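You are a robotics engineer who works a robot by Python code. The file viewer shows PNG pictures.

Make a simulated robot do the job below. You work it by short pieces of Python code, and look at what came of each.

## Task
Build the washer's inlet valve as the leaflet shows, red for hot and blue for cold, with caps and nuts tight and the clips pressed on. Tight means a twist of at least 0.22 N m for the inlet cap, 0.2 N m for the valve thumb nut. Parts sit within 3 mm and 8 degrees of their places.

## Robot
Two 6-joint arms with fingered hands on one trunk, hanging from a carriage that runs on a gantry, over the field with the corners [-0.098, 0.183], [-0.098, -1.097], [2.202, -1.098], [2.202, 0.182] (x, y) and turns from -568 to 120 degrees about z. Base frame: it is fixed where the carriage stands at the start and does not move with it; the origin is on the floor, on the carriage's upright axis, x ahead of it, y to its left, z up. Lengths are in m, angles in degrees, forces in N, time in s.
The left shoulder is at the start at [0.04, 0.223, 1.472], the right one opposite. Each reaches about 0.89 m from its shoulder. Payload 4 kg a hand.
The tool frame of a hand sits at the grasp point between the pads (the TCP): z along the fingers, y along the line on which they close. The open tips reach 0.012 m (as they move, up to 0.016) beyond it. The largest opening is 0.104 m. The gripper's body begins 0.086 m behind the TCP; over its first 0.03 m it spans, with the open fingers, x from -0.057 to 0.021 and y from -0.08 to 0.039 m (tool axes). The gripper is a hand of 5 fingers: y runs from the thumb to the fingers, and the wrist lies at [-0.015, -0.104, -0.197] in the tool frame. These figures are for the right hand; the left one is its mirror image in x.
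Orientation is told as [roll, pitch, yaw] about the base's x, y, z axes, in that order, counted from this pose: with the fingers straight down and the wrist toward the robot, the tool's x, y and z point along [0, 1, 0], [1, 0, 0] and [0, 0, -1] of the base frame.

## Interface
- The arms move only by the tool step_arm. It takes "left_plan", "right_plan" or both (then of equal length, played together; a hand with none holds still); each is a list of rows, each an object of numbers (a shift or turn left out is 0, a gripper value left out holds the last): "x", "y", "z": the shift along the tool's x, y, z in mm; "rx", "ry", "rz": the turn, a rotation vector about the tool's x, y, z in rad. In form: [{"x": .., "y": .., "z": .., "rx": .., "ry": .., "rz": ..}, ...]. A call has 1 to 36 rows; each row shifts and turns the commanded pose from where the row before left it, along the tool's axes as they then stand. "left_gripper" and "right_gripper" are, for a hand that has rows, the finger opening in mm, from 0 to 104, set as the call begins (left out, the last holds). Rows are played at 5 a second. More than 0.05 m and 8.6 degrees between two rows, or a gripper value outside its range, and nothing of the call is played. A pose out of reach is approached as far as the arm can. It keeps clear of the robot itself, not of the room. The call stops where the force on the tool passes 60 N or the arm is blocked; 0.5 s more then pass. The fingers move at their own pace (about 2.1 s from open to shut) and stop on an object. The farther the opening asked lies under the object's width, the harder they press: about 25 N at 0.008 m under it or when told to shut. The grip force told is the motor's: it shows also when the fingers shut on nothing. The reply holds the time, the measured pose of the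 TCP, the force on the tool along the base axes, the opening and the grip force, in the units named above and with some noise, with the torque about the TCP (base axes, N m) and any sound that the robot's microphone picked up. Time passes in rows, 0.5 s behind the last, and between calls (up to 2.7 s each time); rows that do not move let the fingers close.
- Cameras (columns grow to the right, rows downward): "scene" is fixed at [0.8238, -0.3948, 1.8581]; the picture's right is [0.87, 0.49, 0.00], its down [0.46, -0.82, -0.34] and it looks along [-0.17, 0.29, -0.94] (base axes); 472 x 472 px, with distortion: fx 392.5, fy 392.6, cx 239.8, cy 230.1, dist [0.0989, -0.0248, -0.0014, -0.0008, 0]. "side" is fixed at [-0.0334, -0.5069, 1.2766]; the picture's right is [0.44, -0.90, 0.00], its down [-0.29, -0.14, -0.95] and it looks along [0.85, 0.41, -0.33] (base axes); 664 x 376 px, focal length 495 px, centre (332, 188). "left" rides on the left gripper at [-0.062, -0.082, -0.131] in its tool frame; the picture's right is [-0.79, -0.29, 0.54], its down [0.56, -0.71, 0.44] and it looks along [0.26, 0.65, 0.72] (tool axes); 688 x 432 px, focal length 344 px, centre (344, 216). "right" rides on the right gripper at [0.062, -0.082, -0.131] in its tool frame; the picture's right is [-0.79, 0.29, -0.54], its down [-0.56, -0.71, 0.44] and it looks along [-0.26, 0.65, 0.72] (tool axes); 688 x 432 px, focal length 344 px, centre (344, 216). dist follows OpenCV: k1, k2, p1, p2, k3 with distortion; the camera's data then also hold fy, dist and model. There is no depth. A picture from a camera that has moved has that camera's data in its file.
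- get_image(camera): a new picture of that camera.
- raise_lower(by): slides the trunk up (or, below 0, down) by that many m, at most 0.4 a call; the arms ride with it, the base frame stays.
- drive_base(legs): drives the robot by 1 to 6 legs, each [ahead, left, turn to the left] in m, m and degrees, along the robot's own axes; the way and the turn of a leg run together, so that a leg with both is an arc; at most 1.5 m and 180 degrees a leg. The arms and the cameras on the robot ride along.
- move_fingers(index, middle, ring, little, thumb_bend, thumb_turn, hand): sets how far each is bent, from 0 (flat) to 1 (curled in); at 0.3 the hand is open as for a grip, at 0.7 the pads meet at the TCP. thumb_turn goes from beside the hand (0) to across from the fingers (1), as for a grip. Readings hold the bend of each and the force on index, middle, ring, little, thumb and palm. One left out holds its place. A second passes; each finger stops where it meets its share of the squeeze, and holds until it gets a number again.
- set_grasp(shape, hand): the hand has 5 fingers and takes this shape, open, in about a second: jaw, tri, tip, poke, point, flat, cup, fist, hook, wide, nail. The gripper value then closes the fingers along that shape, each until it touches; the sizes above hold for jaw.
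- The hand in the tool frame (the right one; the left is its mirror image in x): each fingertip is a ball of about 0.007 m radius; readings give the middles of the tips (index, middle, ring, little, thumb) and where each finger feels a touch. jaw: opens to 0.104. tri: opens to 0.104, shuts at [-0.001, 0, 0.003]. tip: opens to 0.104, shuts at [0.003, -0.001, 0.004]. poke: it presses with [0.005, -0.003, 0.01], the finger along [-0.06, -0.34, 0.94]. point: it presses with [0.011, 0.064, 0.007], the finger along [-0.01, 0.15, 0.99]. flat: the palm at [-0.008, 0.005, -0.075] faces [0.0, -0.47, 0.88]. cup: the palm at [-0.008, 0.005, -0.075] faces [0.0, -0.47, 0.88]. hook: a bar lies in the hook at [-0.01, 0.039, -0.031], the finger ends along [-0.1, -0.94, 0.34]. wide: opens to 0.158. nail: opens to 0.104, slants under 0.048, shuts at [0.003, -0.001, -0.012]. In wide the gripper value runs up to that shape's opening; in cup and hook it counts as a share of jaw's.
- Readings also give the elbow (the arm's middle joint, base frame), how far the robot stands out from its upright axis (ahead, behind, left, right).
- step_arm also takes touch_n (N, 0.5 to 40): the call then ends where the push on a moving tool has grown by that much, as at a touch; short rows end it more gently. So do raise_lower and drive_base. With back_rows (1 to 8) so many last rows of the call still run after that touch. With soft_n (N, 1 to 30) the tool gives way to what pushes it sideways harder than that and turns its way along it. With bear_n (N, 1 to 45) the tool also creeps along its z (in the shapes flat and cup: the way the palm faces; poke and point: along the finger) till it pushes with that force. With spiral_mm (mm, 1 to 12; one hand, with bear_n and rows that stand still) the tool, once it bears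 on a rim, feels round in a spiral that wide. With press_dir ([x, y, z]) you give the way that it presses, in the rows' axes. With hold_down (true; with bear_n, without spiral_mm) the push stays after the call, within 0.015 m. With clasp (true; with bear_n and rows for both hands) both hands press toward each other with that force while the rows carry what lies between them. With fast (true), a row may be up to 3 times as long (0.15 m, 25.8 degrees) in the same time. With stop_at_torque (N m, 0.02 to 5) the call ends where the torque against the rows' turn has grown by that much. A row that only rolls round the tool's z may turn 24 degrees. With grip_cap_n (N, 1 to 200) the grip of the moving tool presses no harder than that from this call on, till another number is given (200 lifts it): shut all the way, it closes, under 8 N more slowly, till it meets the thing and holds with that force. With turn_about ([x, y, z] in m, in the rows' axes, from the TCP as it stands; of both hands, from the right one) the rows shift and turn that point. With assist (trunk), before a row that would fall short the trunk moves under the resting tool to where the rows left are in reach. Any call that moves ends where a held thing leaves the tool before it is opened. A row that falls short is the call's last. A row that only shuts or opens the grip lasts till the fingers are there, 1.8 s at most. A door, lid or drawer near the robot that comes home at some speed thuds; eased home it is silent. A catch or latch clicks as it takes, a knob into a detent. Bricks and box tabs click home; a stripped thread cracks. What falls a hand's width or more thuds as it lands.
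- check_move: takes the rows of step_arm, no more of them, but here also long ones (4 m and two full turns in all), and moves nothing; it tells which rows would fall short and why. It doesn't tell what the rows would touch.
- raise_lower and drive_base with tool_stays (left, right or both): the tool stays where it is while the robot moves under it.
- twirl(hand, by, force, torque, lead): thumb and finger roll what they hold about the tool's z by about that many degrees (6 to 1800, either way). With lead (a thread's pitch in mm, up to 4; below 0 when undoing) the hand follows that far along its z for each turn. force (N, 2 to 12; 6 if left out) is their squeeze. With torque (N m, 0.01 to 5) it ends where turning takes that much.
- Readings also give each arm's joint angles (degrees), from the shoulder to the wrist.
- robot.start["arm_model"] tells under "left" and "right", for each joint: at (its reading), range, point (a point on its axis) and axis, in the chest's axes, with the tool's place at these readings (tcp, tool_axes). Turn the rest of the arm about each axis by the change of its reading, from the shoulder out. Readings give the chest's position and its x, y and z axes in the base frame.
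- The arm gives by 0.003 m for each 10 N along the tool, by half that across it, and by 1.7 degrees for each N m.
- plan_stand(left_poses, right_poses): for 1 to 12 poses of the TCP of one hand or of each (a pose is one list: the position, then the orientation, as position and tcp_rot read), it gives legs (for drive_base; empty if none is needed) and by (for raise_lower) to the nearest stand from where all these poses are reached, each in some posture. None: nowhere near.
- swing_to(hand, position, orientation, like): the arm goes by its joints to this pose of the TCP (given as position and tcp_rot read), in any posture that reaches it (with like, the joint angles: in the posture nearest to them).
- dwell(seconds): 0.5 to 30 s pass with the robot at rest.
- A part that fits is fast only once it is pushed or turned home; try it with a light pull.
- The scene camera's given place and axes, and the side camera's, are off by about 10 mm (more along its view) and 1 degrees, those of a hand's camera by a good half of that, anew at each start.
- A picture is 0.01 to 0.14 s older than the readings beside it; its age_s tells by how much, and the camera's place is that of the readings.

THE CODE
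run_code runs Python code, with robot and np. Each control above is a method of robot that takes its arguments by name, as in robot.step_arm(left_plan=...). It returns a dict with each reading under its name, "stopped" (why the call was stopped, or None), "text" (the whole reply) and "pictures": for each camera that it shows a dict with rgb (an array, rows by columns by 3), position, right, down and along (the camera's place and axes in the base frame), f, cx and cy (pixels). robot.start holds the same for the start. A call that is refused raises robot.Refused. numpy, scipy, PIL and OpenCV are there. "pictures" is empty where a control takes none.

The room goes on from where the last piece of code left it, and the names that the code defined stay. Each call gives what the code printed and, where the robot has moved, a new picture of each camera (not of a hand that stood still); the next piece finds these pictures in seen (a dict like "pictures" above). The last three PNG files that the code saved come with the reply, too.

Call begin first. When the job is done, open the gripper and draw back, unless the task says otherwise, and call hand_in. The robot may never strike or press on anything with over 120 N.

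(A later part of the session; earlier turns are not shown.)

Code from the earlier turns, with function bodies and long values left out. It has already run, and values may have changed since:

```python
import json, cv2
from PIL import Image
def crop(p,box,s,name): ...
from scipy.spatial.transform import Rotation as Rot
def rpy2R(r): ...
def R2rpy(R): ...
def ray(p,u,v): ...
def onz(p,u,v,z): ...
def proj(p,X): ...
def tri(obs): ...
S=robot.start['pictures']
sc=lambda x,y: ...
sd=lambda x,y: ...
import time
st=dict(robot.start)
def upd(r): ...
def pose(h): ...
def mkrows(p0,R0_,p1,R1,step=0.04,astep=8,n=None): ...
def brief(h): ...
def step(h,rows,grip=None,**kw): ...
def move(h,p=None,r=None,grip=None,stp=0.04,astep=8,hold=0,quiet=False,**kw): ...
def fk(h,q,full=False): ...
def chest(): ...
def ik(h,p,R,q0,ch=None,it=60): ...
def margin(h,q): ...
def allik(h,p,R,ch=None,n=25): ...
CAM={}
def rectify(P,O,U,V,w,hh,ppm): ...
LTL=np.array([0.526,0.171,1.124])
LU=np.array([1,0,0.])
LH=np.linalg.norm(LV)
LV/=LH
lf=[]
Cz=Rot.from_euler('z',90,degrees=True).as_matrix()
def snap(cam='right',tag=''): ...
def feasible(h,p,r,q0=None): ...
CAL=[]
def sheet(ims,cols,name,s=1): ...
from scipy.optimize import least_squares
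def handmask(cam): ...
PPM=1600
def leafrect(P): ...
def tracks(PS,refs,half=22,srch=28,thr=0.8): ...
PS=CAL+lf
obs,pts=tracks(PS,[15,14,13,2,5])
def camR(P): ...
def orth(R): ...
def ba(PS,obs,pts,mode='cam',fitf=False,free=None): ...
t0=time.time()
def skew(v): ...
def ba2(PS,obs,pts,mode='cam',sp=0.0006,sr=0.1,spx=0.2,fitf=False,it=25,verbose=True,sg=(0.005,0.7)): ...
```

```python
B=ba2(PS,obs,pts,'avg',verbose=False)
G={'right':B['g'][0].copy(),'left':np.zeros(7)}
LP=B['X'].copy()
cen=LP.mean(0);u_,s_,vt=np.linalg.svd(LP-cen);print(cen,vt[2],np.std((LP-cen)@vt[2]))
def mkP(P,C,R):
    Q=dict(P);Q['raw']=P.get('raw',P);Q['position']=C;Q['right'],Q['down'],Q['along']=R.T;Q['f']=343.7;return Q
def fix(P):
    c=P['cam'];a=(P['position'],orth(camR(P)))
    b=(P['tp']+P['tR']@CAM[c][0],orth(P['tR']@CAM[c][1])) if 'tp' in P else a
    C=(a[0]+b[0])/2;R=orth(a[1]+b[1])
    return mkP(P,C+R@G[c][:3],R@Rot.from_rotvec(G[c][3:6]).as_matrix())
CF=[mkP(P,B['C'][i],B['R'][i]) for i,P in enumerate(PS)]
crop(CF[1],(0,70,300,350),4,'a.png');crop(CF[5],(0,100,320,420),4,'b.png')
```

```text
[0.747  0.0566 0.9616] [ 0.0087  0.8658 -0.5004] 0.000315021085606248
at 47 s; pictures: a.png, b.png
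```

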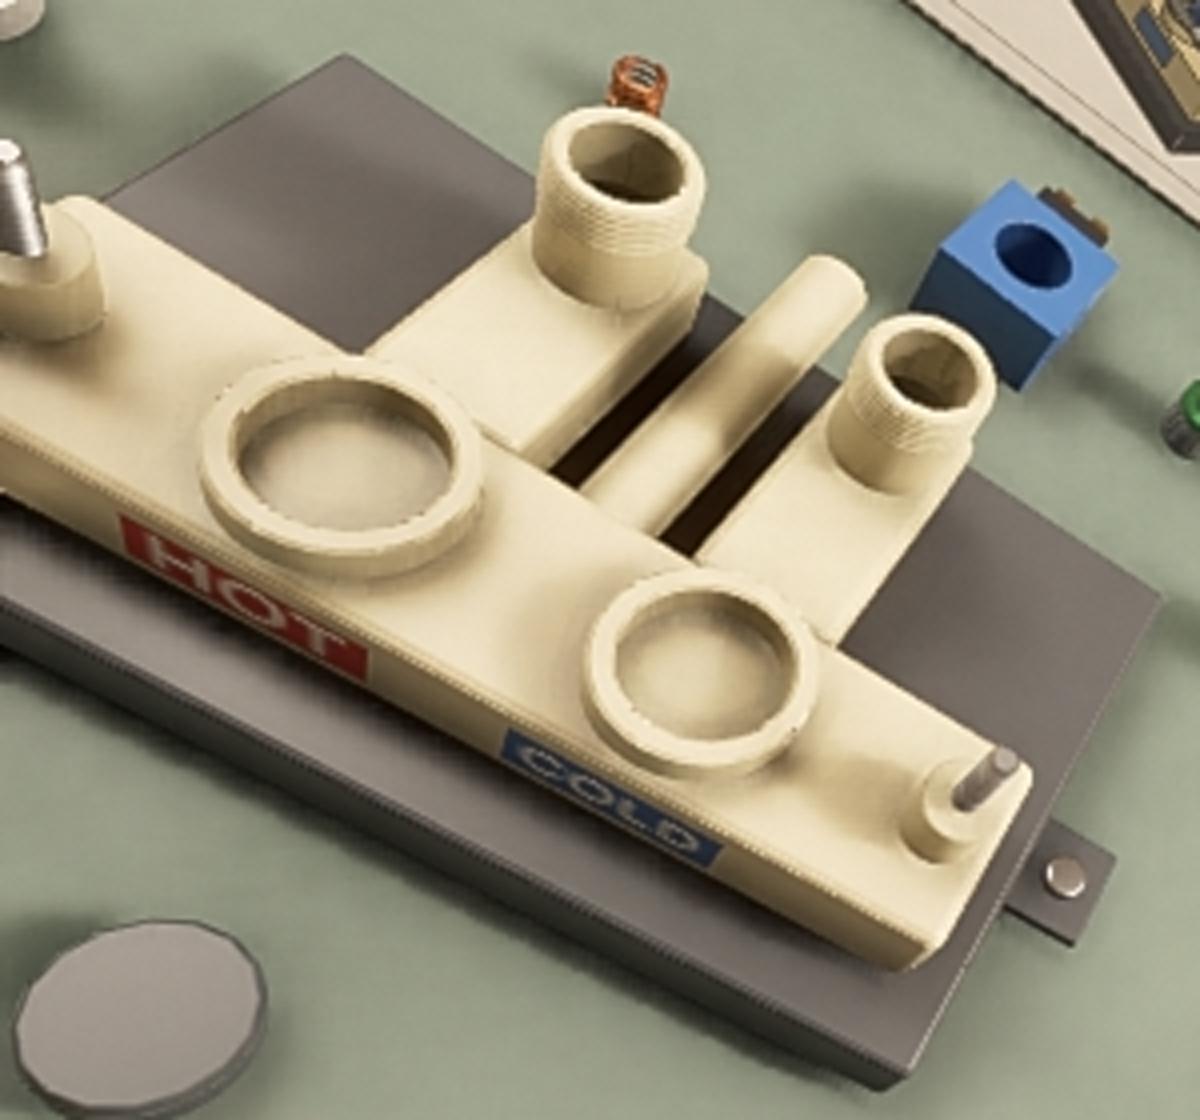

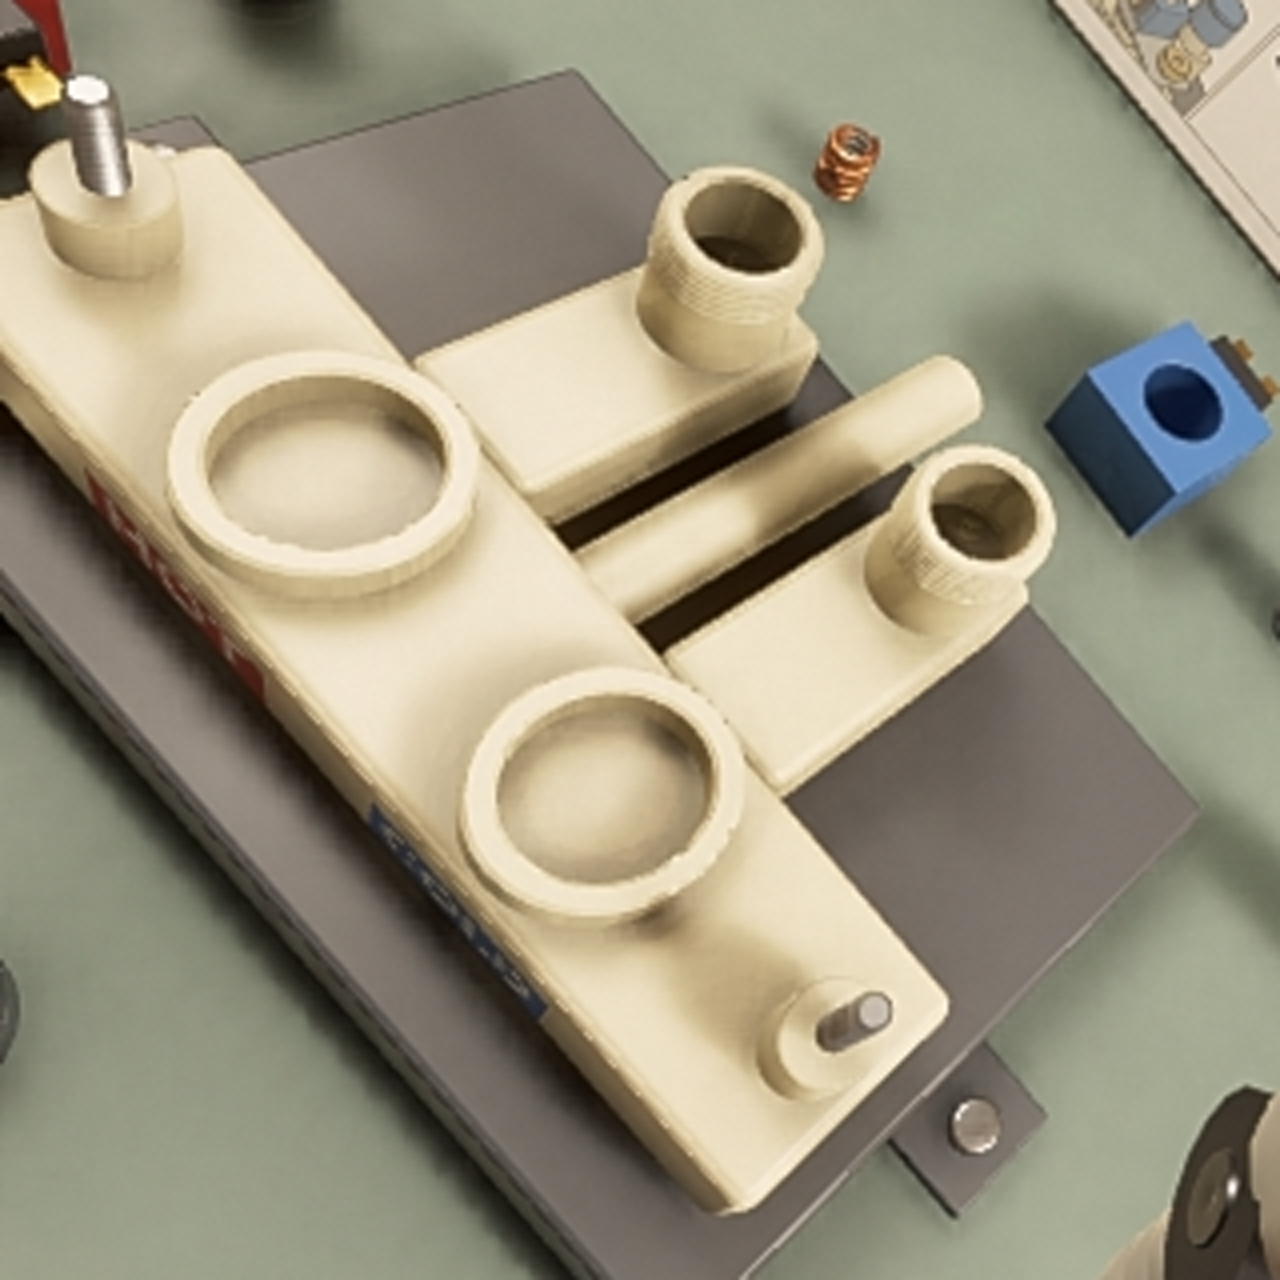

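```python
def U(P,x0,y0,s): return lambda x,y:(P,x0+(x+.5)/s-.5,y0+(y+.5)/s-.5)
a=U(CF[1],0,70,4);b=U(CF[5],0,100,4)
ini={'inL':(a(626,163),b(743,225)),'inR':(a(930,369),b(983,511)),'seatL':(a(343,452),b(323,461)),'seatR':(a(705,668),b(604,790)),'studL':(a(6,153),b(89,91)),'studR':(a(1004,762),b(873,1011)),'screwR':(a(1066,874),b(977,1124)),'baseBL':(a(346,54),b(572,69)),'baseBR':(a(1163,596),b(1201,809)),'coilB':(a(1033,255),b(1183,401)),'studbL':(a(20,243),b(105,182)),'studbR':(a(968,797),b(836,1031))}
W={}
for k,v in ini.items():
    W[k],e=tri(v);print(k,W[k],e)
from scipy.ndimage import map_coordinates,gaussian_filter1d
def circ(c,r,th): return np.array(c)+np.stack([r*np.cos(th),r*np.sin(th),0*th],-1)
def edges(P,c,r,sign=0,rng=3,n=48,mask=True,minG=4,chan=None):
    th=np.arange(n)*2*np.pi/n
    uv=proj(P,circ(c,r,th));t=proj(P,circ(c,r,th+.01))-uv;t/=np.linalg.norm(t,axis=1)[:,None]
    nr=np.c_[t[:,1],-t[:,0]];nr*=np.sign(((uv-proj(P,c))*nr).sum(1))[:,None]
    s=np.arange(-rng,rng+.01,.25);Q=uv[:,None]+s[None,:,None]*nr[:,None]
    im=P['rgb'].astype(float)
    pr=np.stack([map_coordinates(im[...,k],[Q[...,1],Q[...,0]],order=1,mode='nearest') for k in range(3)],-1)
    gr=gaussian_filter1d(pr,2,axis=1,order=1,mode='nearest')*4
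    if chan is not None: g=gr@np.array(chan,float)*(sign or 1)
    else: g=np.linalg.norm(gr,axis=2)/1.7 if sign==0 else sign*gr.mean(2)
    j=g.argmax(1);ok=(j>0)&(j<len(s)-1)&(g.max(1)>minG)&(uv[:,0]>4)&(uv[:,1]>4)&(uv[:,0]<im.shape[1]-5)&(uv[:,1]<im.shape[0]-5)
    if mask and P.get('cam') in('left','right'):
        m=handmask(P['cam']);ok&=m[np.clip(uv[:,1],0,431).astype(int),np.clip(uv[:,0],0,687).astype(int)]>0
    i=np.arange(n);jj=np.clip(j,1,len(s)-2);den=g[i,jj-1]-2*g[i,jj]+g[i,jj+1];off=0.5*(g[i,jj-1]-g[i,jj+1])/np.where(den==0,1,den)
    E=uv+(s[jj]+off*.25)[:,None]*nr
    return th[ok],E[ok],nr[ok]
def fitcirc(Ps,c,r,sign=0,fixz=False,fixr=False,rngs=(4,3,2),**kw):
    x=np.r_[c,r].astype(float)
    for rng in rngs:
        D=[(P,*edges(P,x[:3],x[3],sign,rng,**kw)) for P in Ps];D=[d for d in D if len(d[1])>10]
        if not D: return x[:3],x[3],99,0
        def f(y): return np.r_[np.concatenate([((proj(P,circ(y[:3],y[3],th))-E)*nr).sum(1) for P,th,E,nr in D]),(y[2]-c[2])*(1e6 if fixz else 10),(y[3]-r)*(1e6 if fixr else 10)]
        s=least_squares(f,x,loss='cauchy',f_scale=0.4,x_scale=1e-3);x=s.x
    return x[:3],x[3],float(np.median(np.abs(s.fun))),len(D)
RAD={}
for k,r,sg in[('inL',.009,1),('inR',.009,1),('seatL',.0165,1),('seatR',.0165,1),('studL',.002,0),('studR',.002,0),('coilB',.009,1),('screwR',.004,0)]:
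    c,rr,e,n=fitcirc(CF,W[k],r,sg);print(k,c,round(rr*1000,2),round(e,2),n);W[k]=c;RAD[k]=rr
```

```text
inL [ 0.6945 -0.1665  0.9329] [0.1, 0.1]
inR [ 0.7591 -0.1668  0.9334] [0.1, 0.1]
seatL [ 0.6948 -0.2347  0.9136] [0.3, 0.3]
seatR [ 0.7592 -0.2345  0.912 ] [0.1, 0.1]
studL [ 0.646  -0.2341  0.9406] [0.0, 0.0]
studR [ 0.8096 -0.2334  0.9374] [0.0, 0.0]
screwR [ 0.8444 -0.2112  0.8644] [0.1, 0.1]
baseBL [ 0.6237 -0.1422  0.8803] [0.0, 0.0]
baseBR [ 0.8313 -0.1399  0.8775] [0.1, 0.1]
coilB [ 0.7565 -0.0764  0.8858] [0.1, 0.1]
studbL [ 0.6439 -0.2336  0.917 ] [0.2, 0.2]
studbR [ 0.8094 -0.2338  0.9197] [0.0, 0.0]
inL [ 0.6951 -0.1672  0.934 ] 9.46 0.16 13
inR [ 0.7592 -0.1672  0.934 ] 9.44 0.15 14
seatL [ 0.6952 -0.2342  0.9135] 14.52 0.23 9
seatR [ 0.7592 -0.2342  0.9136] 14.45 0.22 12
studL [ 0.6453 -0.2342  0.9403] 2.12 0.22 6
studR [ 0.8094 -0.2341  0.9401] 2.14 0.33 10
coilB [ 0.7569 -0.078   0.8874] 10.56 0.11 15
screwR [ 0.8441 -0.2124  0.8664] 4.32 0.32 10
at 47 s; pictures: none, as the robot has not moved
```

```python
def drive_to(x,y,hd=90,**kw):
    c,C=chest();h0=np.degrees(np.arctan2(C[1,0],C[0,0]));d=C.T@np.array([x-c[0],y-c[1],0])
    r=upd(robot.drive_base(legs=[[float(d[0]),float(d[1]),float(hd-h0)]],**kw));print('base',st['chest position'],r['stopped']);return r
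move('right',[0.80,-0.22,1.04],[0,0,90],quiet=True)
drive_to(0.62,-0.62)
sv=[([0.92,-0.12,0.98],[0,0,90]),([1.0,-0.1,0.97],[0,0,70]),([1.06,-0.03,0.98],[0,0,90]),([1.05,-0.14,0.97],[0,0,110]),([1.06,-0.22,0.97],[0,0,100]),([1.03,-0.25,0.97],[0,0,60]),([0.97,-0.22,0.97],[0,0,90])]
for p,r in sv: print(feasible('right',p,r))
```

```text
base [0.6201, -0.6197, 1.4134] None
(np.True_, array([  5.0403,   6.1769,   0.    , 109.5569,   5.4096, -77.4971,   2.0681]))
(np.True_, array([  7.8568,  13.4265,   0.    , 100.3349,   0.1266, -73.5088,  22.2811]))
(np.True_, array([ 21.518 ,  23.8533,   0.    ,  81.8556,  25.0732, -67.1022,  -3.6179]))
(np.True_, array([ -0.3153,  39.6189,   0.    , 102.6335,  48.2862, -63.2117, -13.2008]))
(np.True_, array([-24.4063,  54.7846,   0.    , 116.0687,  39.3482, -45.8377,  15.5516]))
(np.True_, array([-20.8364,  27.5008,   0.    , 123.4129,  -0.4407, -72.9208,  46.7737]))
(np.True_, array([-15.7547,  24.2372,   0.    , 123.8774,  15.4452, -69.2996,  14.1086]))
at 50 s; pictures: scene, right, left, side
```

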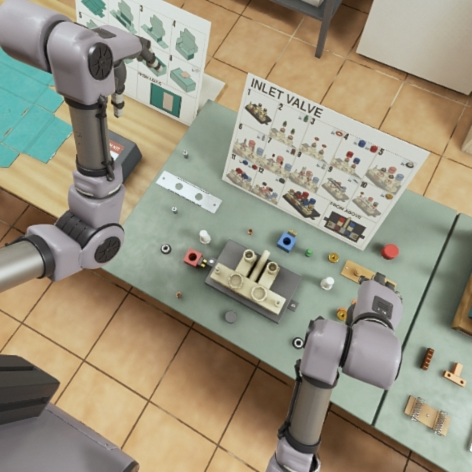

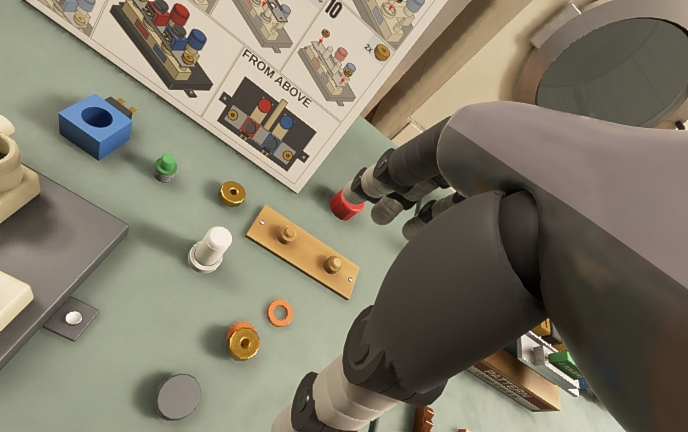

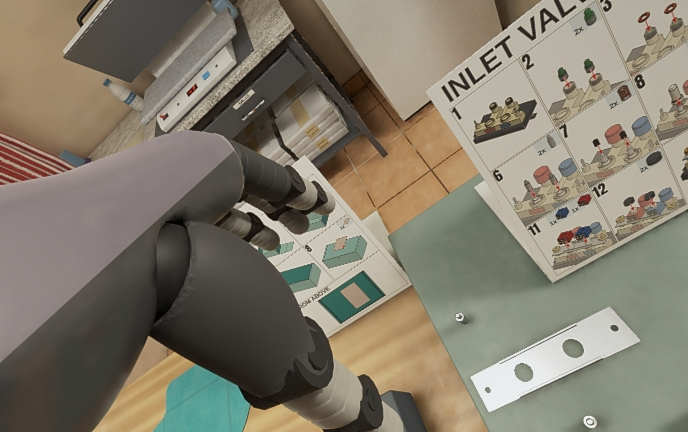

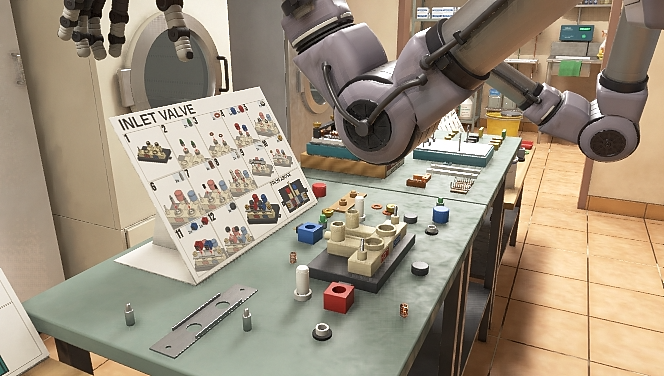

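```python
SV=[]
for p,r in sv:
    move('right',p,r,hold=3,quiet=True)
    SV.append(fix(snap('right','survey')))
sheet([P['rgb'][:,:460] for P in SV],3,'a.png')
```

```text
at 60 s; pictures: scene, right, side, a.png
```

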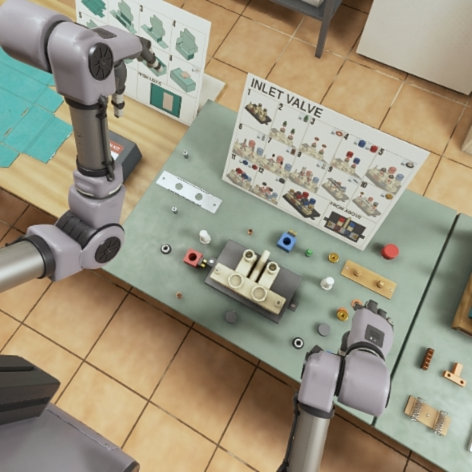

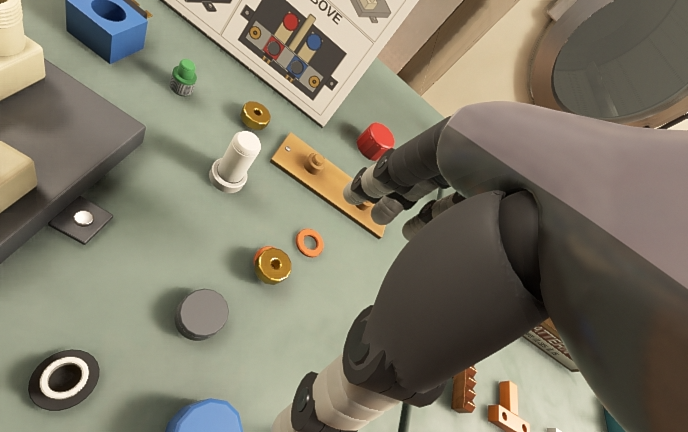

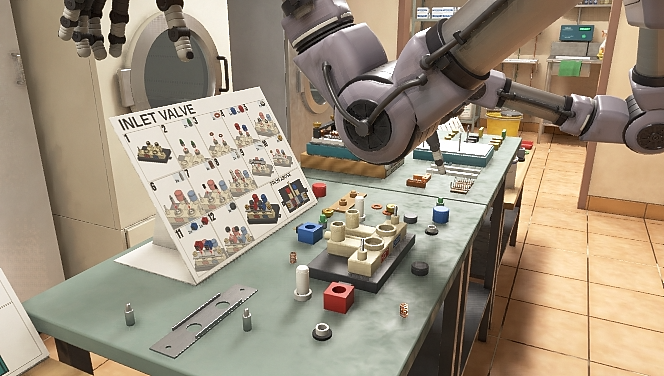

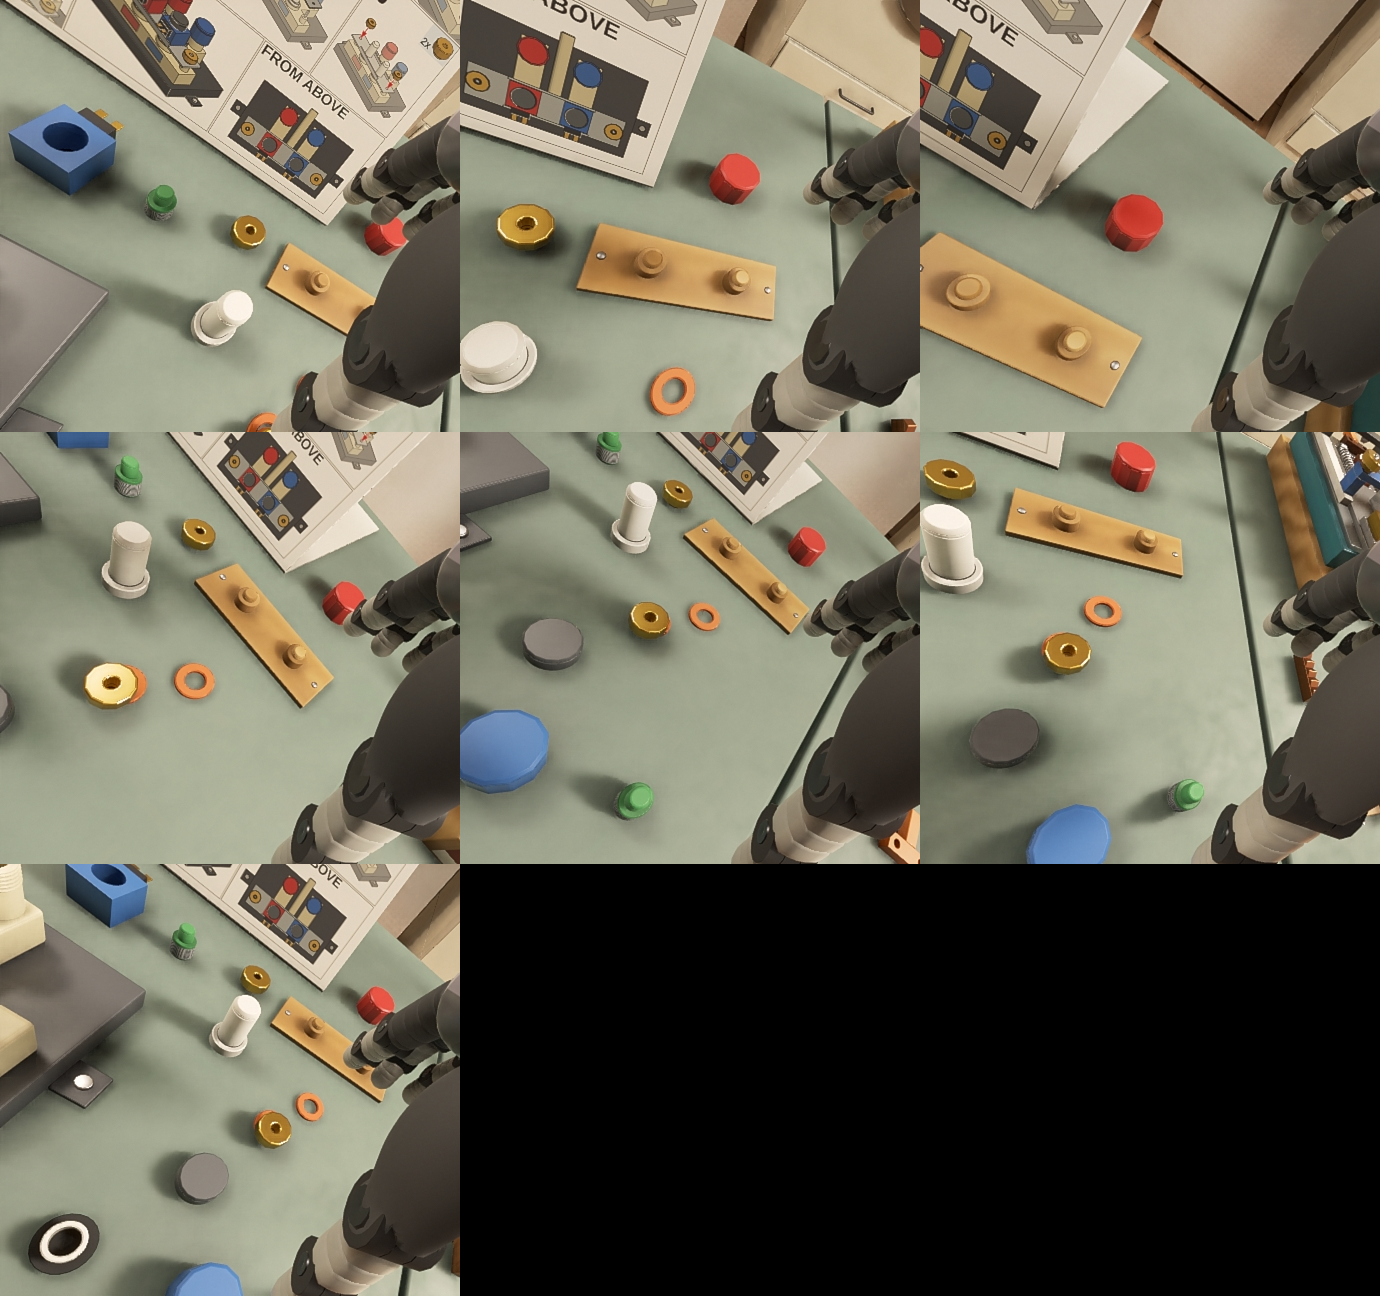

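```python
nrm=vt[2]*np.sign(vt[2][1]);MU=np.array([1,0,0.]);MU-=nrm*(MU@nrm);MU/=np.linalg.norm(MU);MV=np.cross(nrm,MU);MV*=-np.sign(MV[2])
MO=LTL-nrm*((LTL-cen)@nrm);MW,MH=0.44,0.33;MO=MO-0.015*MU
def mrect(P,mask=None):
    g=dict(P);g['rgb']=cv2.cvtColor(P['rgb'],cv2.COLOR_RGB2GRAY)
    a=rectify(g,MO,MU,MV,MW,MH,PPM)
    g['rgb']=handmask(P['cam']) if mask is None else mask
    return a,rectify(g,MO,MU,MV,MW,MH,PPM)>250
acc=0;wt=0
aa,bb=np.meshgrid(np.arange(int(MW*PPM))/PPM,np.arange(int(MH*PPM))/PPM);XX=MO+aa[...,None]*MU+bb[...,None]*MV
for P in CF:
    a_,m_=mrect(P);w=cv2.GaussianBlur(cv2.erode(m_.astype(np.float32),np.ones((15,15))),(0,0),4)*m_/np.linalg.norm(XX-P['position'],axis=2)**6
    a_=a_.astype(np.float32);a_=a_/np.percentile(a_[m_],80)*220
    acc=acc+a_*w;wt=wt+w
MOS=np.clip(acc/np.maximum(wt,1e-9),0,255).astype(np.uint8);Image.fromarray(MOS).save('a.png')
mm=cv2.erode((wt>0).astype(np.uint8),np.ones((45,45),np.uint8),borderValue=0)
MF=cv2.goodFeaturesToTrack(cv2.GaussianBlur(MOS,(0,0),1.5),300,0.04,20,mask=mm)[:,0].astype(int)
MOSB=cv2.GaussianBlur(MOS,(0,0),1.0)
def leafobs(P,half=18,srch=10,thr=0.85):
    b,mb=mrect(P);b=cv2.GaussianBlur(b,(0,0),1.0);X=[];uv=[]
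    for x,y in MF:
        x0,y0=x-half-srch,y-half-srch
        if x0<0 or y0<0 or not mb[y-half-3:y+half+4,x-half-3:x+half+4].all():continue
        sc_=cv2.matchTemplate(b[y0:y+half+srch+1,x0:x+half+srch+1],MOSB[y-half:y+half+1,x-half:x+half+1],cv2.TM_CCOEFF_NORMED);_,mx,_,(u,v)=cv2.minMaxLoc(sc_)
        if mx<thr or u in(0,sc_.shape[1]-1) or v in(0,sc_.shape[0]-1):continue
        du=0.5*(sc_[v,u-1]-sc_[v,u+1])/(sc_[v,u-1]-2*mx+sc_[v,u+1]);dv=0.5*(sc_[v-1,u]-sc_[v+1,u])/(sc_[v-1,u]-2*mx+sc_[v+1,u])
        X.append(MO+x/PPM*MU+y/PPM*MV);uv.append(proj(P,MO+(x0+u+du+half)/PPM*MU+(y0+v+dv+half)/PPM*MV))
    return np.array(X),np.array(uv)
def locate(P,sp=0.0006,sr=0.07,verbose=True,srch=10):
    X,uv=leafobs(P,srch=srch)
    if len(X)<4:
        if verbose: print('no leaflet')
        return P
    C=P['position'];R=orth(camR(P))
    def Q(x): return mkP(P,C+x[:3]*sp,Rot.from_rotvec(x[3:]*np.radians(sr)).as_matrix()@R)
    def f(x):
        r=(proj(Q(x),X)-uv).ravel()/0.3
        return np.r_[np.sign(r)*np.sqrt(2*(np.sqrt(1+r*r)-1)),x]
    s=least_squares(f,np.zeros(6))
    if verbose: print('loc n',len(X),'d',(s.x[:3]*sp*1000).round(2),(s.x[3:]*sr).round(2),'res',np.median(np.linalg.norm(proj(Q(s.x),X)-uv,axis=1)).round(2))
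    return Q(s.x)
SV=[locate(P) for P in SV]
def Sh(Ps,cols=3,w=460):
    return lambda x,y:(Ps[int(y//432)*cols+int(x//w)],x%w,y%432)
s=Sh(SV)
ini={'strA':[s(163,193),s(128,463),s(186,930)],'strB':[s(636,800),s(1192,790)],'nutA':[s(249,230),s(526,222),s(199,532),s(257,977)],'nutB':[s(111,684),s(650,617),s(1068,650),s(275,1127)],'wshA':[s(673,391),s(194,680),s(704,616),s(1102,611),s(310,1106)],'capR':[s(737,169),s(1136,213),s(1135,454)],'tubeB':[s(237,303),s(131,531),s(642,491),s(248,1004)],'clipB':[s(552,638),s(1005,735),s(205,1176)],'capB':[s(500,747),s(1070,838)],'pegA':[s(653,256),s(968,286),s(251,595)],'pegB':[s(741,276),s(1076,341),s(298,653)]}
for k,v in ini.items():
    W[k],e=tri(v);print(k,W[k],e)
```

```text
loc n 51 d [-0.09  0.64  0.  ] [0.02 0.01 0.01] res 0.06
loc n 15 d [0.32 0.62 0.26] [ 0.04 -0.01 -0.02] res 0.05
loc n 11 d [-0.01  0.6   0.32] [ 0.04  0.01 -0.01] res 0.17
loc n 19 d [ 0.35 -0.17 -0.1 ] [-0.02 -0.02 -0.01] res 0.04
loc n 6 d [ 0.1  -0.2  -0.17] [-0.02 -0.01  0.  ] res 0.06
no leaflet
loc n 17 d [0.05 0.29 0.1 ] [ 0.02  0.   -0.01] res 0.03
strA [ 0.8183 -0.0749  0.8853] [0.2, 0.3, 0.1]
strB [ 1.0314 -0.268   0.8826] [1.2, 1.2]
nutA [ 0.879  -0.0545  0.8715] [0.3, 0.7, 0.4, 0.5]
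nutB [ 0.9576 -0.1776  0.878 ] [0.8, 0.2, 0.2, 0.4]
wshA [ 0.9782 -0.1344  0.8626] [0.1, 0.0, 0.0, 0.2, 0.3]
capR [0.9927 0.0247 0.8866] [1.1, 0.1, 1.1]
tubeB [ 0.8923 -0.1247  0.9107] [0.8, 0.9, 0.3, 0.4]
clipB [ 0.9334 -0.2297  0.8763] [0.1, 0.1, 0.1]
capB [ 0.9663 -0.2842  0.8821] [1.4, 1.4]
pegA [ 0.9471 -0.0604  0.8771] [0.5, 0.8, 0.7]
pegB [ 1.0078 -0.0611  0.8764] [1.0, 0.4, 0.7]
at 60 s; pictures: a.png
```

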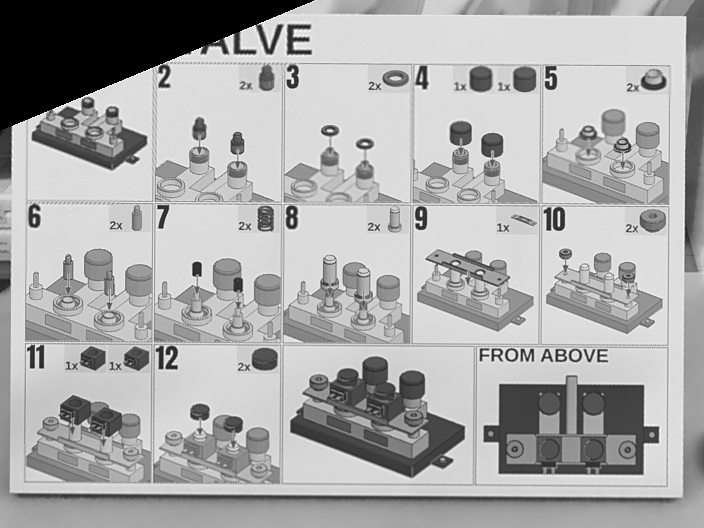

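```python
ZT=0.860
def upv(P,c,half=0.022,px=440,rings=(),z0=ZT,ticks=True,hv=None):
    c=np.array(c,float);a=c-P['position'];D=np.linalg.norm(a);a/=D
    r=np.cross(a,[0,0,1.]);r/=np.linalg.norm(r);d=np.cross(a,r);hv=hv or half
    ppm=px/2/half;O=c-half*r-hv*d
    im=np.ascontiguousarray(rectify(P,O,r,d,2*half+1e-9,2*hv+1e-9,ppm))
    V=dict(position=P['position'],right=r,down=d,along=a,f=D*ppm,cx=half*ppm,cy=hv*ppm)
    if ticks:
        for z in range(-10,130,5):
            u,v=proj(V,[c[0],c[1],z0+z/1000])
            if 0<v<im.shape[0]:
                cv2.line(im,(int(u)-4,int(v)),(int(u)+4,int(v)),(255,0,255),1)
                cv2.line(im,(0,int(v)),(10,int(v)),(255,0,255),1);cv2.putText(im,str(z),(12,int(v)+4),0,0.4,(255,0,255),1,cv2.LINE_AA)
        for k in range(-40,41,5):
            u=int(half*ppm+k/1000*ppm)
            if 0<u<px: cv2.line(im,(u,im.shape[0]-8),(u,im.shape[0]),(255,0,255),1);cv2.putText(im,str(k),(u-8,im.shape[0]-11),0,0.35,(255,0,255),1,cv2.LINE_AA)
    for cc,rr in rings:
        uv=proj(V,circ(cc,rr,np.linspace(0,2*np.pi,49)))
        for q in uv[:-1]: cv2.circle(im,(int(round(q[0]*8)),int(round(q[1]*8))),8,(0,255,255),-1,cv2.LINE_AA,3)
    return im
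def at(k,z): return np.array([W[k][0],W[k][1],ZT+z/1000])
sheet([upv(SV[0],at('strA',12)),upv(SV[3],at('strA',12)),upv(SV[5],at('strB',12)),upv(SV[1],at('nutA',6)),upv(SV[3],at('nutB',6)),upv(SV[5],at('nutB',6)),upv(SV[3],at('tubeB',25),.032),upv(SV[2],at('capR',12),.03),upv(SV[4],at('clipB',8))],3,'a.png')
```

```text
at 60 s; pictures: a.png
```

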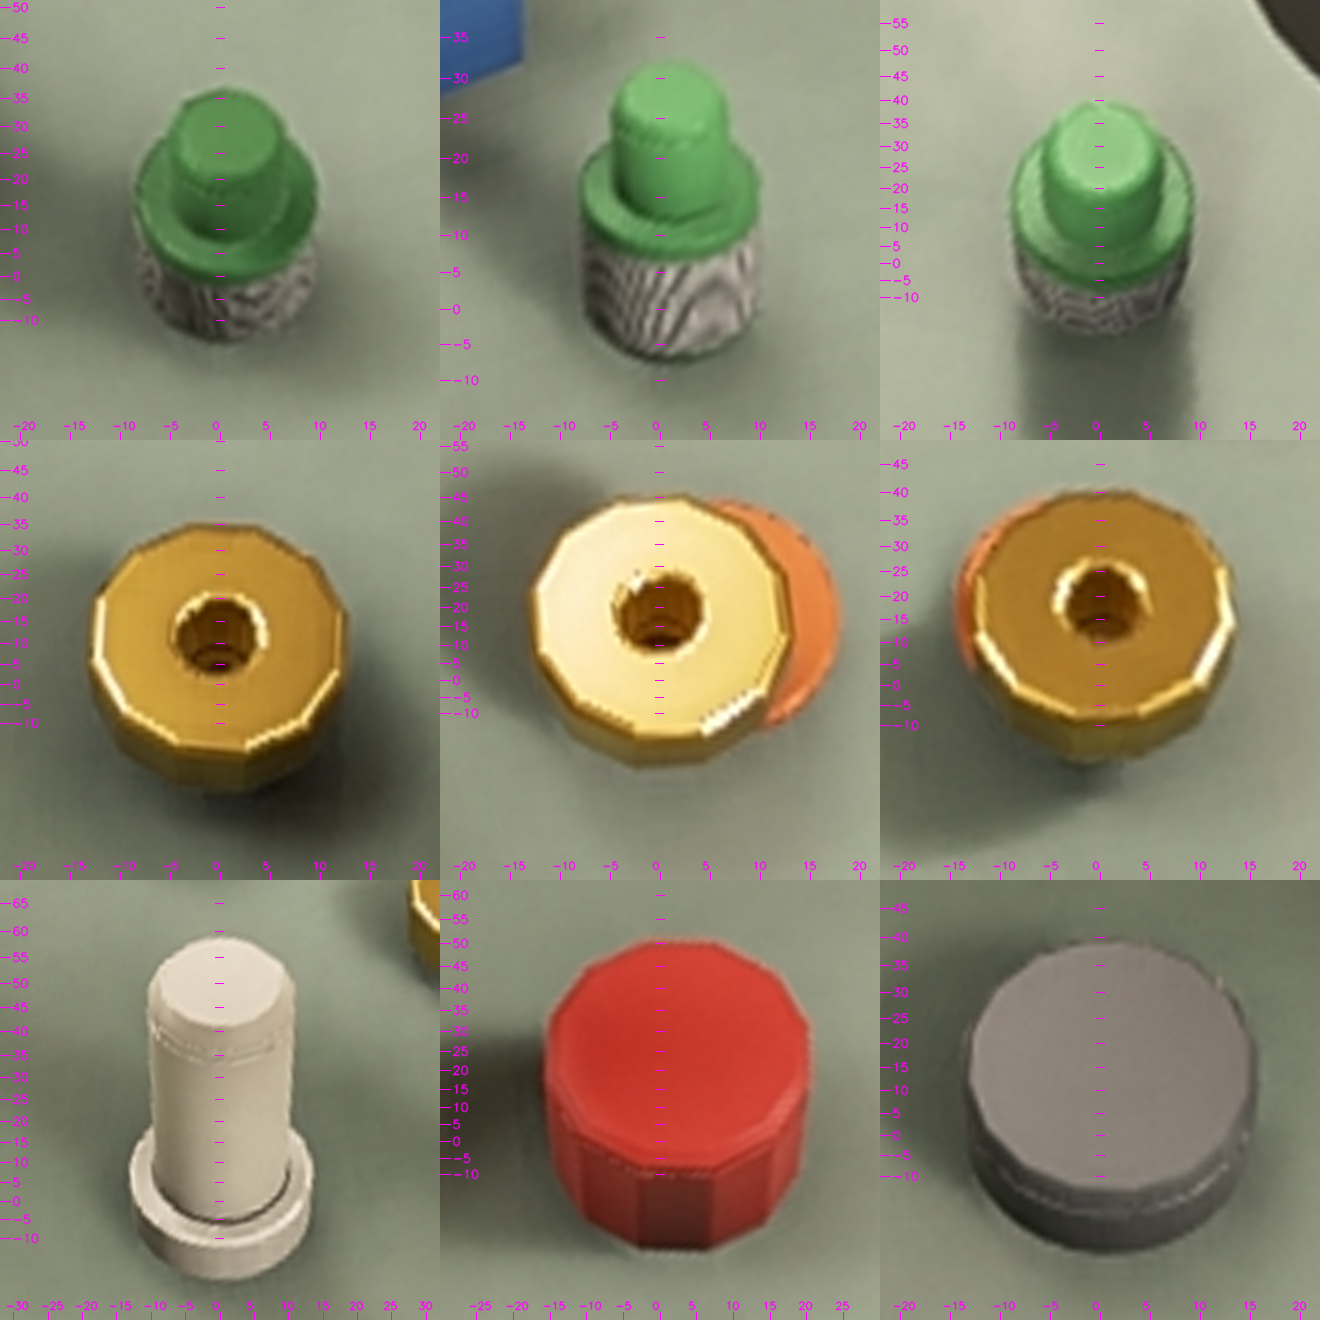

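```python
CAM['left']=(np.array([-0.062,-0.082,-0.131]),orth(np.array([[-0.7887,0.2892*-1,0.5426],[0.5584,-0.7062,0.4353],[0.2573,0.6462,0.7185]]).T))
def hull(h):
    pts=[[x,y,z] for x in(-0.061,0.03) for y in(-0.07,0.075) for z in(-0.129,0.012)]+[[x,y,z] for x in(0.04,0.09) for y in(-0.11,-0.06) for z in(-0.16,-0.11)]+[[-0.015+a,-0.104+b,-0.197+c] for a in(-.06,.06) for b in(-.05,.05) for c in(-.05,.05)]
    pts=np.array(pts)
    if h=='left': pts[:,0]*=-1
    return pts
def leafdist(X):
    d=-(X-cen)@nrm
    inside=(X[:,0]>0.47)&(X[:,0]<0.98)&(X[:,2]<1.17)
    return np.where(inside,d,1).min()
def obs_search(T,ch,az=(160,200),el=(10,22),D=(0.2,0.27),n=4000,xmax=0.6,zmin=0.95,seed=0,h='left'):
    rs=np.random.RandomState(seed);out=[];H=hull(h);c0,Rc0=CAM[h]
    for i in range(n):
        a,e,d=np.radians(rs.uniform(*az)),np.radians(rs.uniform(*el)),rs.uniform(*D)
        v=np.array([np.cos(a)*np.cos(e),np.sin(a)*np.cos(e),np.sin(e)]);C=T+d*v
        u_,v_=(rs.uniform(440,600),rs.uniform(90,340));w=Rc0@np.array([(u_-344)/344,(v_-216)/344,1]);w/=np.linalg.norm(w)
        R=Rot.from_rotvec(v*rs.uniform(0,2*np.pi)).as_matrix()@Rot.align_vectors([-v],[w])[0].as_matrix()
        p=C-R@c0;X=p+H@R.T
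        if X[:,2].min()<zmin or X[:,0].max()>xmax or leafdist(X)<0.03: continue
        q,er=ik(h,p,R,[0,20,0,100,0,-50,0],ch,it=40)
        if er>1e-3 or margin(h,q)<10: continue
        out.append((d,np.degrees(a),np.degrees(e),u_,v_,p,R2rpy(R),q,X[:,0].max(),X[:,2].min()))
    return sorted(out,key=lambda o:o[0])
o=obs_search(np.array([0.727,-0.21,0.94]),(np.array([0.5,-0.63,1.413]),Cz),n=6000,xmax=0.62)
print(len(o))
for x in o[:25]: print(np.round(x[:5],2),x[5],x[6].round(),x[7].round(),round(x[8],3),round(x[9],3))
```

```text
0
at 60 s; pictures: none, as the robot has not moved
```

```python
print(CAM['left'][1], S['left']['right'])
print(rpy2R(robot.start['left_tcp_rot']).T@camR(S['left']))
o=obs_search(np.array([0.727,-0.21,0.94]),(np.array([0.5,-0.63,1.413]),Cz),n=8000,xmax=0.65,zmin=0.93,D=(0.2,0.32),az=(165,230),el=(8,30))
print(len(o))
for x in o[:30]: print(np.round(x[:5],2),x[5],x[6].round(),x[7].round(),round(x[8],3),round(x[9],3))
```

```text
[[-0.7887  0.5584  0.2573]
 [-0.2892 -0.7062  0.6462]
 [ 0.5426  0.4353  0.7185]] [-0.2872 -0.7892 -0.5429]
[[-0.7883  0.5581  0.2594]
 [-0.2872 -0.7064  0.647 ]
 [ 0.5443  0.4354  0.717 ]]
38
[  0.29 167.78  10.8  597.45 295.16] [ 0.6037 -0.1055  1.0308] [ 23. -66. -26.] [  44.   -9.    0.   27.   98.  -94. -117.] 0.647 0.937
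[  0.29 170.96   8.05 561.54 194.19] [ 0.5934 -0.1131  1.024 ] [ 53. -49. -43.] [  26.  -10.    0.   64.   90.  -89. -122.] 0.64 0.937
[  0.29 181.53   8.05 534.45 257.86] [ 0.5876 -0.1621  1.0244] [ 52. -51. -41.] [  15.  -10.    0.   80.   89.  -89. -115.] 0.635 0.937
[  0.3  179.47   8.55 588.36 228.97] [ 0.578  -0.1491  1.044 ] [ 64. -49. -47.] [  14.   -9.    0.   81.   94.  -87. -122.] 0.626 0.94
[  0.3  178.85  15.25 508.63 151.06] [ 0.5865 -0.2679  1.0499] [114.  40. -58.] [  -2.  -11.    0.   85. -110.   98.  -54.] 0.629 0.941
[  0.3  165.77  10.07 564.13 274.5 ] [ 0.5986 -0.1115  1.0311] [ 39. -59. -45.] [  49.   -9.    0.   22.   93.  -98. -127.] 0.647 0.943
[  0.3  183.44  10.03 548.85 173.13] [ 0.5629 -0.129   1.0046] [ 31. -50. -10.] [  10.  -11.    0.   88.   79.  -75. -102.] 0.626 0.934
[  0.31 180.91   8.24 506.89 282.89] [ 0.5792 -0.1565  1.0066] [ 21. -61. -19.] [  19.   -8.    0.   70.   91.  -89. -101.] 0.625 0.931
[  0.31 176.04  12.41 589.38 232.12] [ 0.5738 -0.1069  1.015 ] [ 12. -58.  -2.] [ 22.  -8.   0.  71.  88. -80. -95.] 0.627 0.946
[  0.31 178.49  15.27 453.4  100.04] [ 0.5865 -0.2421  1.0687] [121.  36. -45.] [  -4.  -12.    0.   85. -104.   90.  -55.] 0.639 0.951
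[  0.31 173.36  15.48 596.66 186.24] [ 0.5846 -0.1233  1.0658] [ 59. -41. -45.] [  19.  -11.    0.   84.   84.  -89. -118.] 0.636 0.977
[  0.31 195.96  15.77 564.14 316.06] [ 0.5603 -0.1752  1.025 ] [-15. -61.  36.] [ -1. -11.   0.  99.  84. -68. -77.] 0.612 0.95
[  0.31 187.85  11.83 547.46 221.33] [ 0.5679 -0.174   1.043 ] [ 56. -43. -34.] [   4.  -12.    0.  100.   80.  -83. -115.] 0.628 0.959
[  0.31 172.77   9.29 538.6  100.52] [ 0.5677 -0.1382  1.0646] [ 85. -19. -53.] [  12.   -9.    0.   90.   88.  -88. -150.] 0.624 0.953
[  0.31 171.79  10.45 474.97 157.57] [ 0.5811 -0.1109  0.9987] [ 41. -37. -33.] [  23.  -12.    0.   73.   71.  -89. -115.] 0.646 0.934
[  0.31 178.69  24.59 573.18 313.39] [ 0.5742 -0.1149  1.0156] [-37. -41.  45.] [ 16. -12.   0.  83.  69. -74. -51.] 0.633 0.935
[  0.31 176.15  16.75 559.54 150.74] [ 0.5668 -0.098   1.0149] [ 22. -43.  -7.] [ 18. -13.   0.  84.  68. -79. -92.] 0.634 0.951
[  0.31 184.65  17.45 584.96 336.65] [ 0.5688 -0.142   1.0404] [-13. -62.  23.] [ 12.  -9.   0.  85.  90. -76. -79.] 0.617 0.962
[  0.31 200.7    9.23 465.98 287.77] [ 0.5722 -0.2215  0.9994] [ 14. -58.   3.] [ -4. -13.   0. 100.  81. -78. -93.] 0.629 0.93
[  0.31 180.33  13.6  573.31 295.87] [ 0.5765 -0.1714  1.0619] [ 57. -49. -49.] [  15.   -9.    0.   86.   91.  -94. -112.] 0.62 0.97
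[  0.31 166.    11.8  509.65 162.56] [ 0.586  -0.1441  1.0586] [ 80. -12. -66.] [  21.  -12.    0.   81.   81. -102. -152.] 0.632 0.968
[  0.31 181.15   9.97 599.12 183.62] [ 0.5611 -0.1984  1.0772] [ 89. -19. -59.] [   5.   -9.    0.   99.   93.  -94. -149.] 0.612 0.958
[  0.31 184.52   9.2  522.07 215.28] [ 0.5635 -0.1616  1.0235] [ 51. -45. -33.] [   9.  -10.    0.   92.   83.  -84. -114.] 0.621 0.946
[  0.31 169.13  13.99 577.94  94.25] [ 0.5732 -0.0768  1.042 ] [ 52. -39. -32.] [  22.  -11.    0.   79.   78.  -81. -116.] 0.635 0.971
[  0.31 172.52  10.19 537.08 310.28] [ 0.5791 -0.1582  1.0433] [ 55. -51. -59.] [  28.   -9.    0.   63.   93. -104. -118.] 0.625 0.952
[  0.31 175.26  10.16 544.45 143.57] [ 0.5669 -0.1407  1.0561] [ 75. -27. -50.] [  13.  -10.    0.   90.   85.  -89. -137.] 0.622 0.954
[  0.32 175.64  20.69 457.2  100.83] [ 0.5886 -0.2365  1.0846] [115.  40. -52.] [  -0.  -12.    0.   88. -110.   94.  -48.] 0.636 0.973
[  0.32 180.88  13.57 462.32 218.26] [ 0.5728 -0.151   0.9941] [ 17. -44. -13.] [ 17. -13.   0.  82.  70. -89. -93.] 0.635 0.931
[  0.32 172.22  10.72 589.61 126.14] [ 0.564  -0.11    1.0579] [ 69. -37. -46.] [  18.   -8.    0.   82.   90.  -85. -129.] 0.619 0.955
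[  0.32 167.24  10.03 501.91 107.7 ] [ 0.5785 -0.1068  1.0453] [ 73. -22. -52.] [  21.  -11.    0.   80.   80.  -90. -142.] 0.632 0.954
at 60 s; pictures: none, as the robot has not moved
```

```python
move('right',[0.88,-0.26,0.98],[0,0,90],quiet=True)
ims=[]
for shp in('tip','nail'):
    upd(robot.set_grasp(shape=shp,hand='right'))
    for w in(40,22,11):
        step('right',[{'x':0}]*3,w)
        print(shp,w,st['right_width'],st['right_bend'],np.array(st['right_fingertips']).tolist(),st['right_position'])
        P=fix(snap());im=P['rgb'].copy()
        for t in st['right_fingertips']:
            u,v=proj(P,P['tp']+P['tR']@np.array(t));cv2.circle(im,(int(round(u)),int(round(v))),2,(255,0,0),-1)
        u,v=proj(P,P['tp']);cv2.circle(im,(int(round(u)),int(round(v))),2,(0,255,0),-1)
        ims.append(im[130:400,230:500])
sheet(ims,3,'a.png',1.7)
```

```text
tip 40 0.0414 [0.55, 0.93, 0.95, 0.96, 0.55, 1.0] [[0.008, 0.0261, 0.0041], [-0.0097, -0.0039, -0.047], [-0.0265, -0.0071, -0.055], [-0.0425, -0.0102, -0.0621], [0.0, -0.0282, 0.0027]] [0.88, -0.2593, 0.9783]
tip 22 0.0208 [0.62, 0.93, 0.95, 0.96, 0.62, 1.0] [[0.0072, 0.0171, 0.0047], [-0.0097, -0.0039, -0.047], [-0.0265, -0.0071, -0.055], [-0.0425, -0.0102, -0.0621], [-0.0001, -0.0189, 0.0032]] [0.88, -0.2593, 0.9783]
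tip 11 0.0121 [0.67, 0.93, 0.95, 0.96, 0.65, 1.0] [[0.0065, 0.0112, 0.0042], [-0.0097, -0.0039, -0.047], [-0.0265, -0.0071, -0.055], [-0.0425, -0.0102, -0.0621], [-0.0006, -0.0125, 0.0026]] [0.88, -0.2593, 0.9783]
nail 40 0.0384 [0.65, 0.93, 0.95, 0.96, 0.44, 1.0] [[0.0084, 0.026, -0.0119], [-0.0097, -0.0039, -0.047], [-0.0265, -0.0071, -0.055], [-0.0425, -0.0102, -0.0621], [0.0006, -0.0281, -0.0122]] [0.88, -0.2593, 0.9783]
nail 22 0.0212 [0.72, 0.93, 0.95, 0.96, 0.5, 1.0] [[0.0066, 0.0165, -0.0126], [-0.0097, -0.0039, -0.047], [-0.0265, -0.0071, -0.055], [-0.0425, -0.0102, -0.0621], [0.0004, -0.0194, -0.0131]] [0.88, -0.2593, 0.9783]
nail 11 0.0102 [0.74, 0.93, 0.95, 0.96, 0.5, 1.0] [[0.0074, 0.0109, -0.0123], [-0.0097, -0.0039, -0.047], [-0.0265, -0.0071, -0.055], [-0.0425, -0.0102, -0.0621], [0.0013, -0.0126, -0.0131]] [0.88, -0.2593, 0.9783]
at 73 s; pictures: scene, right, side, a.png
```

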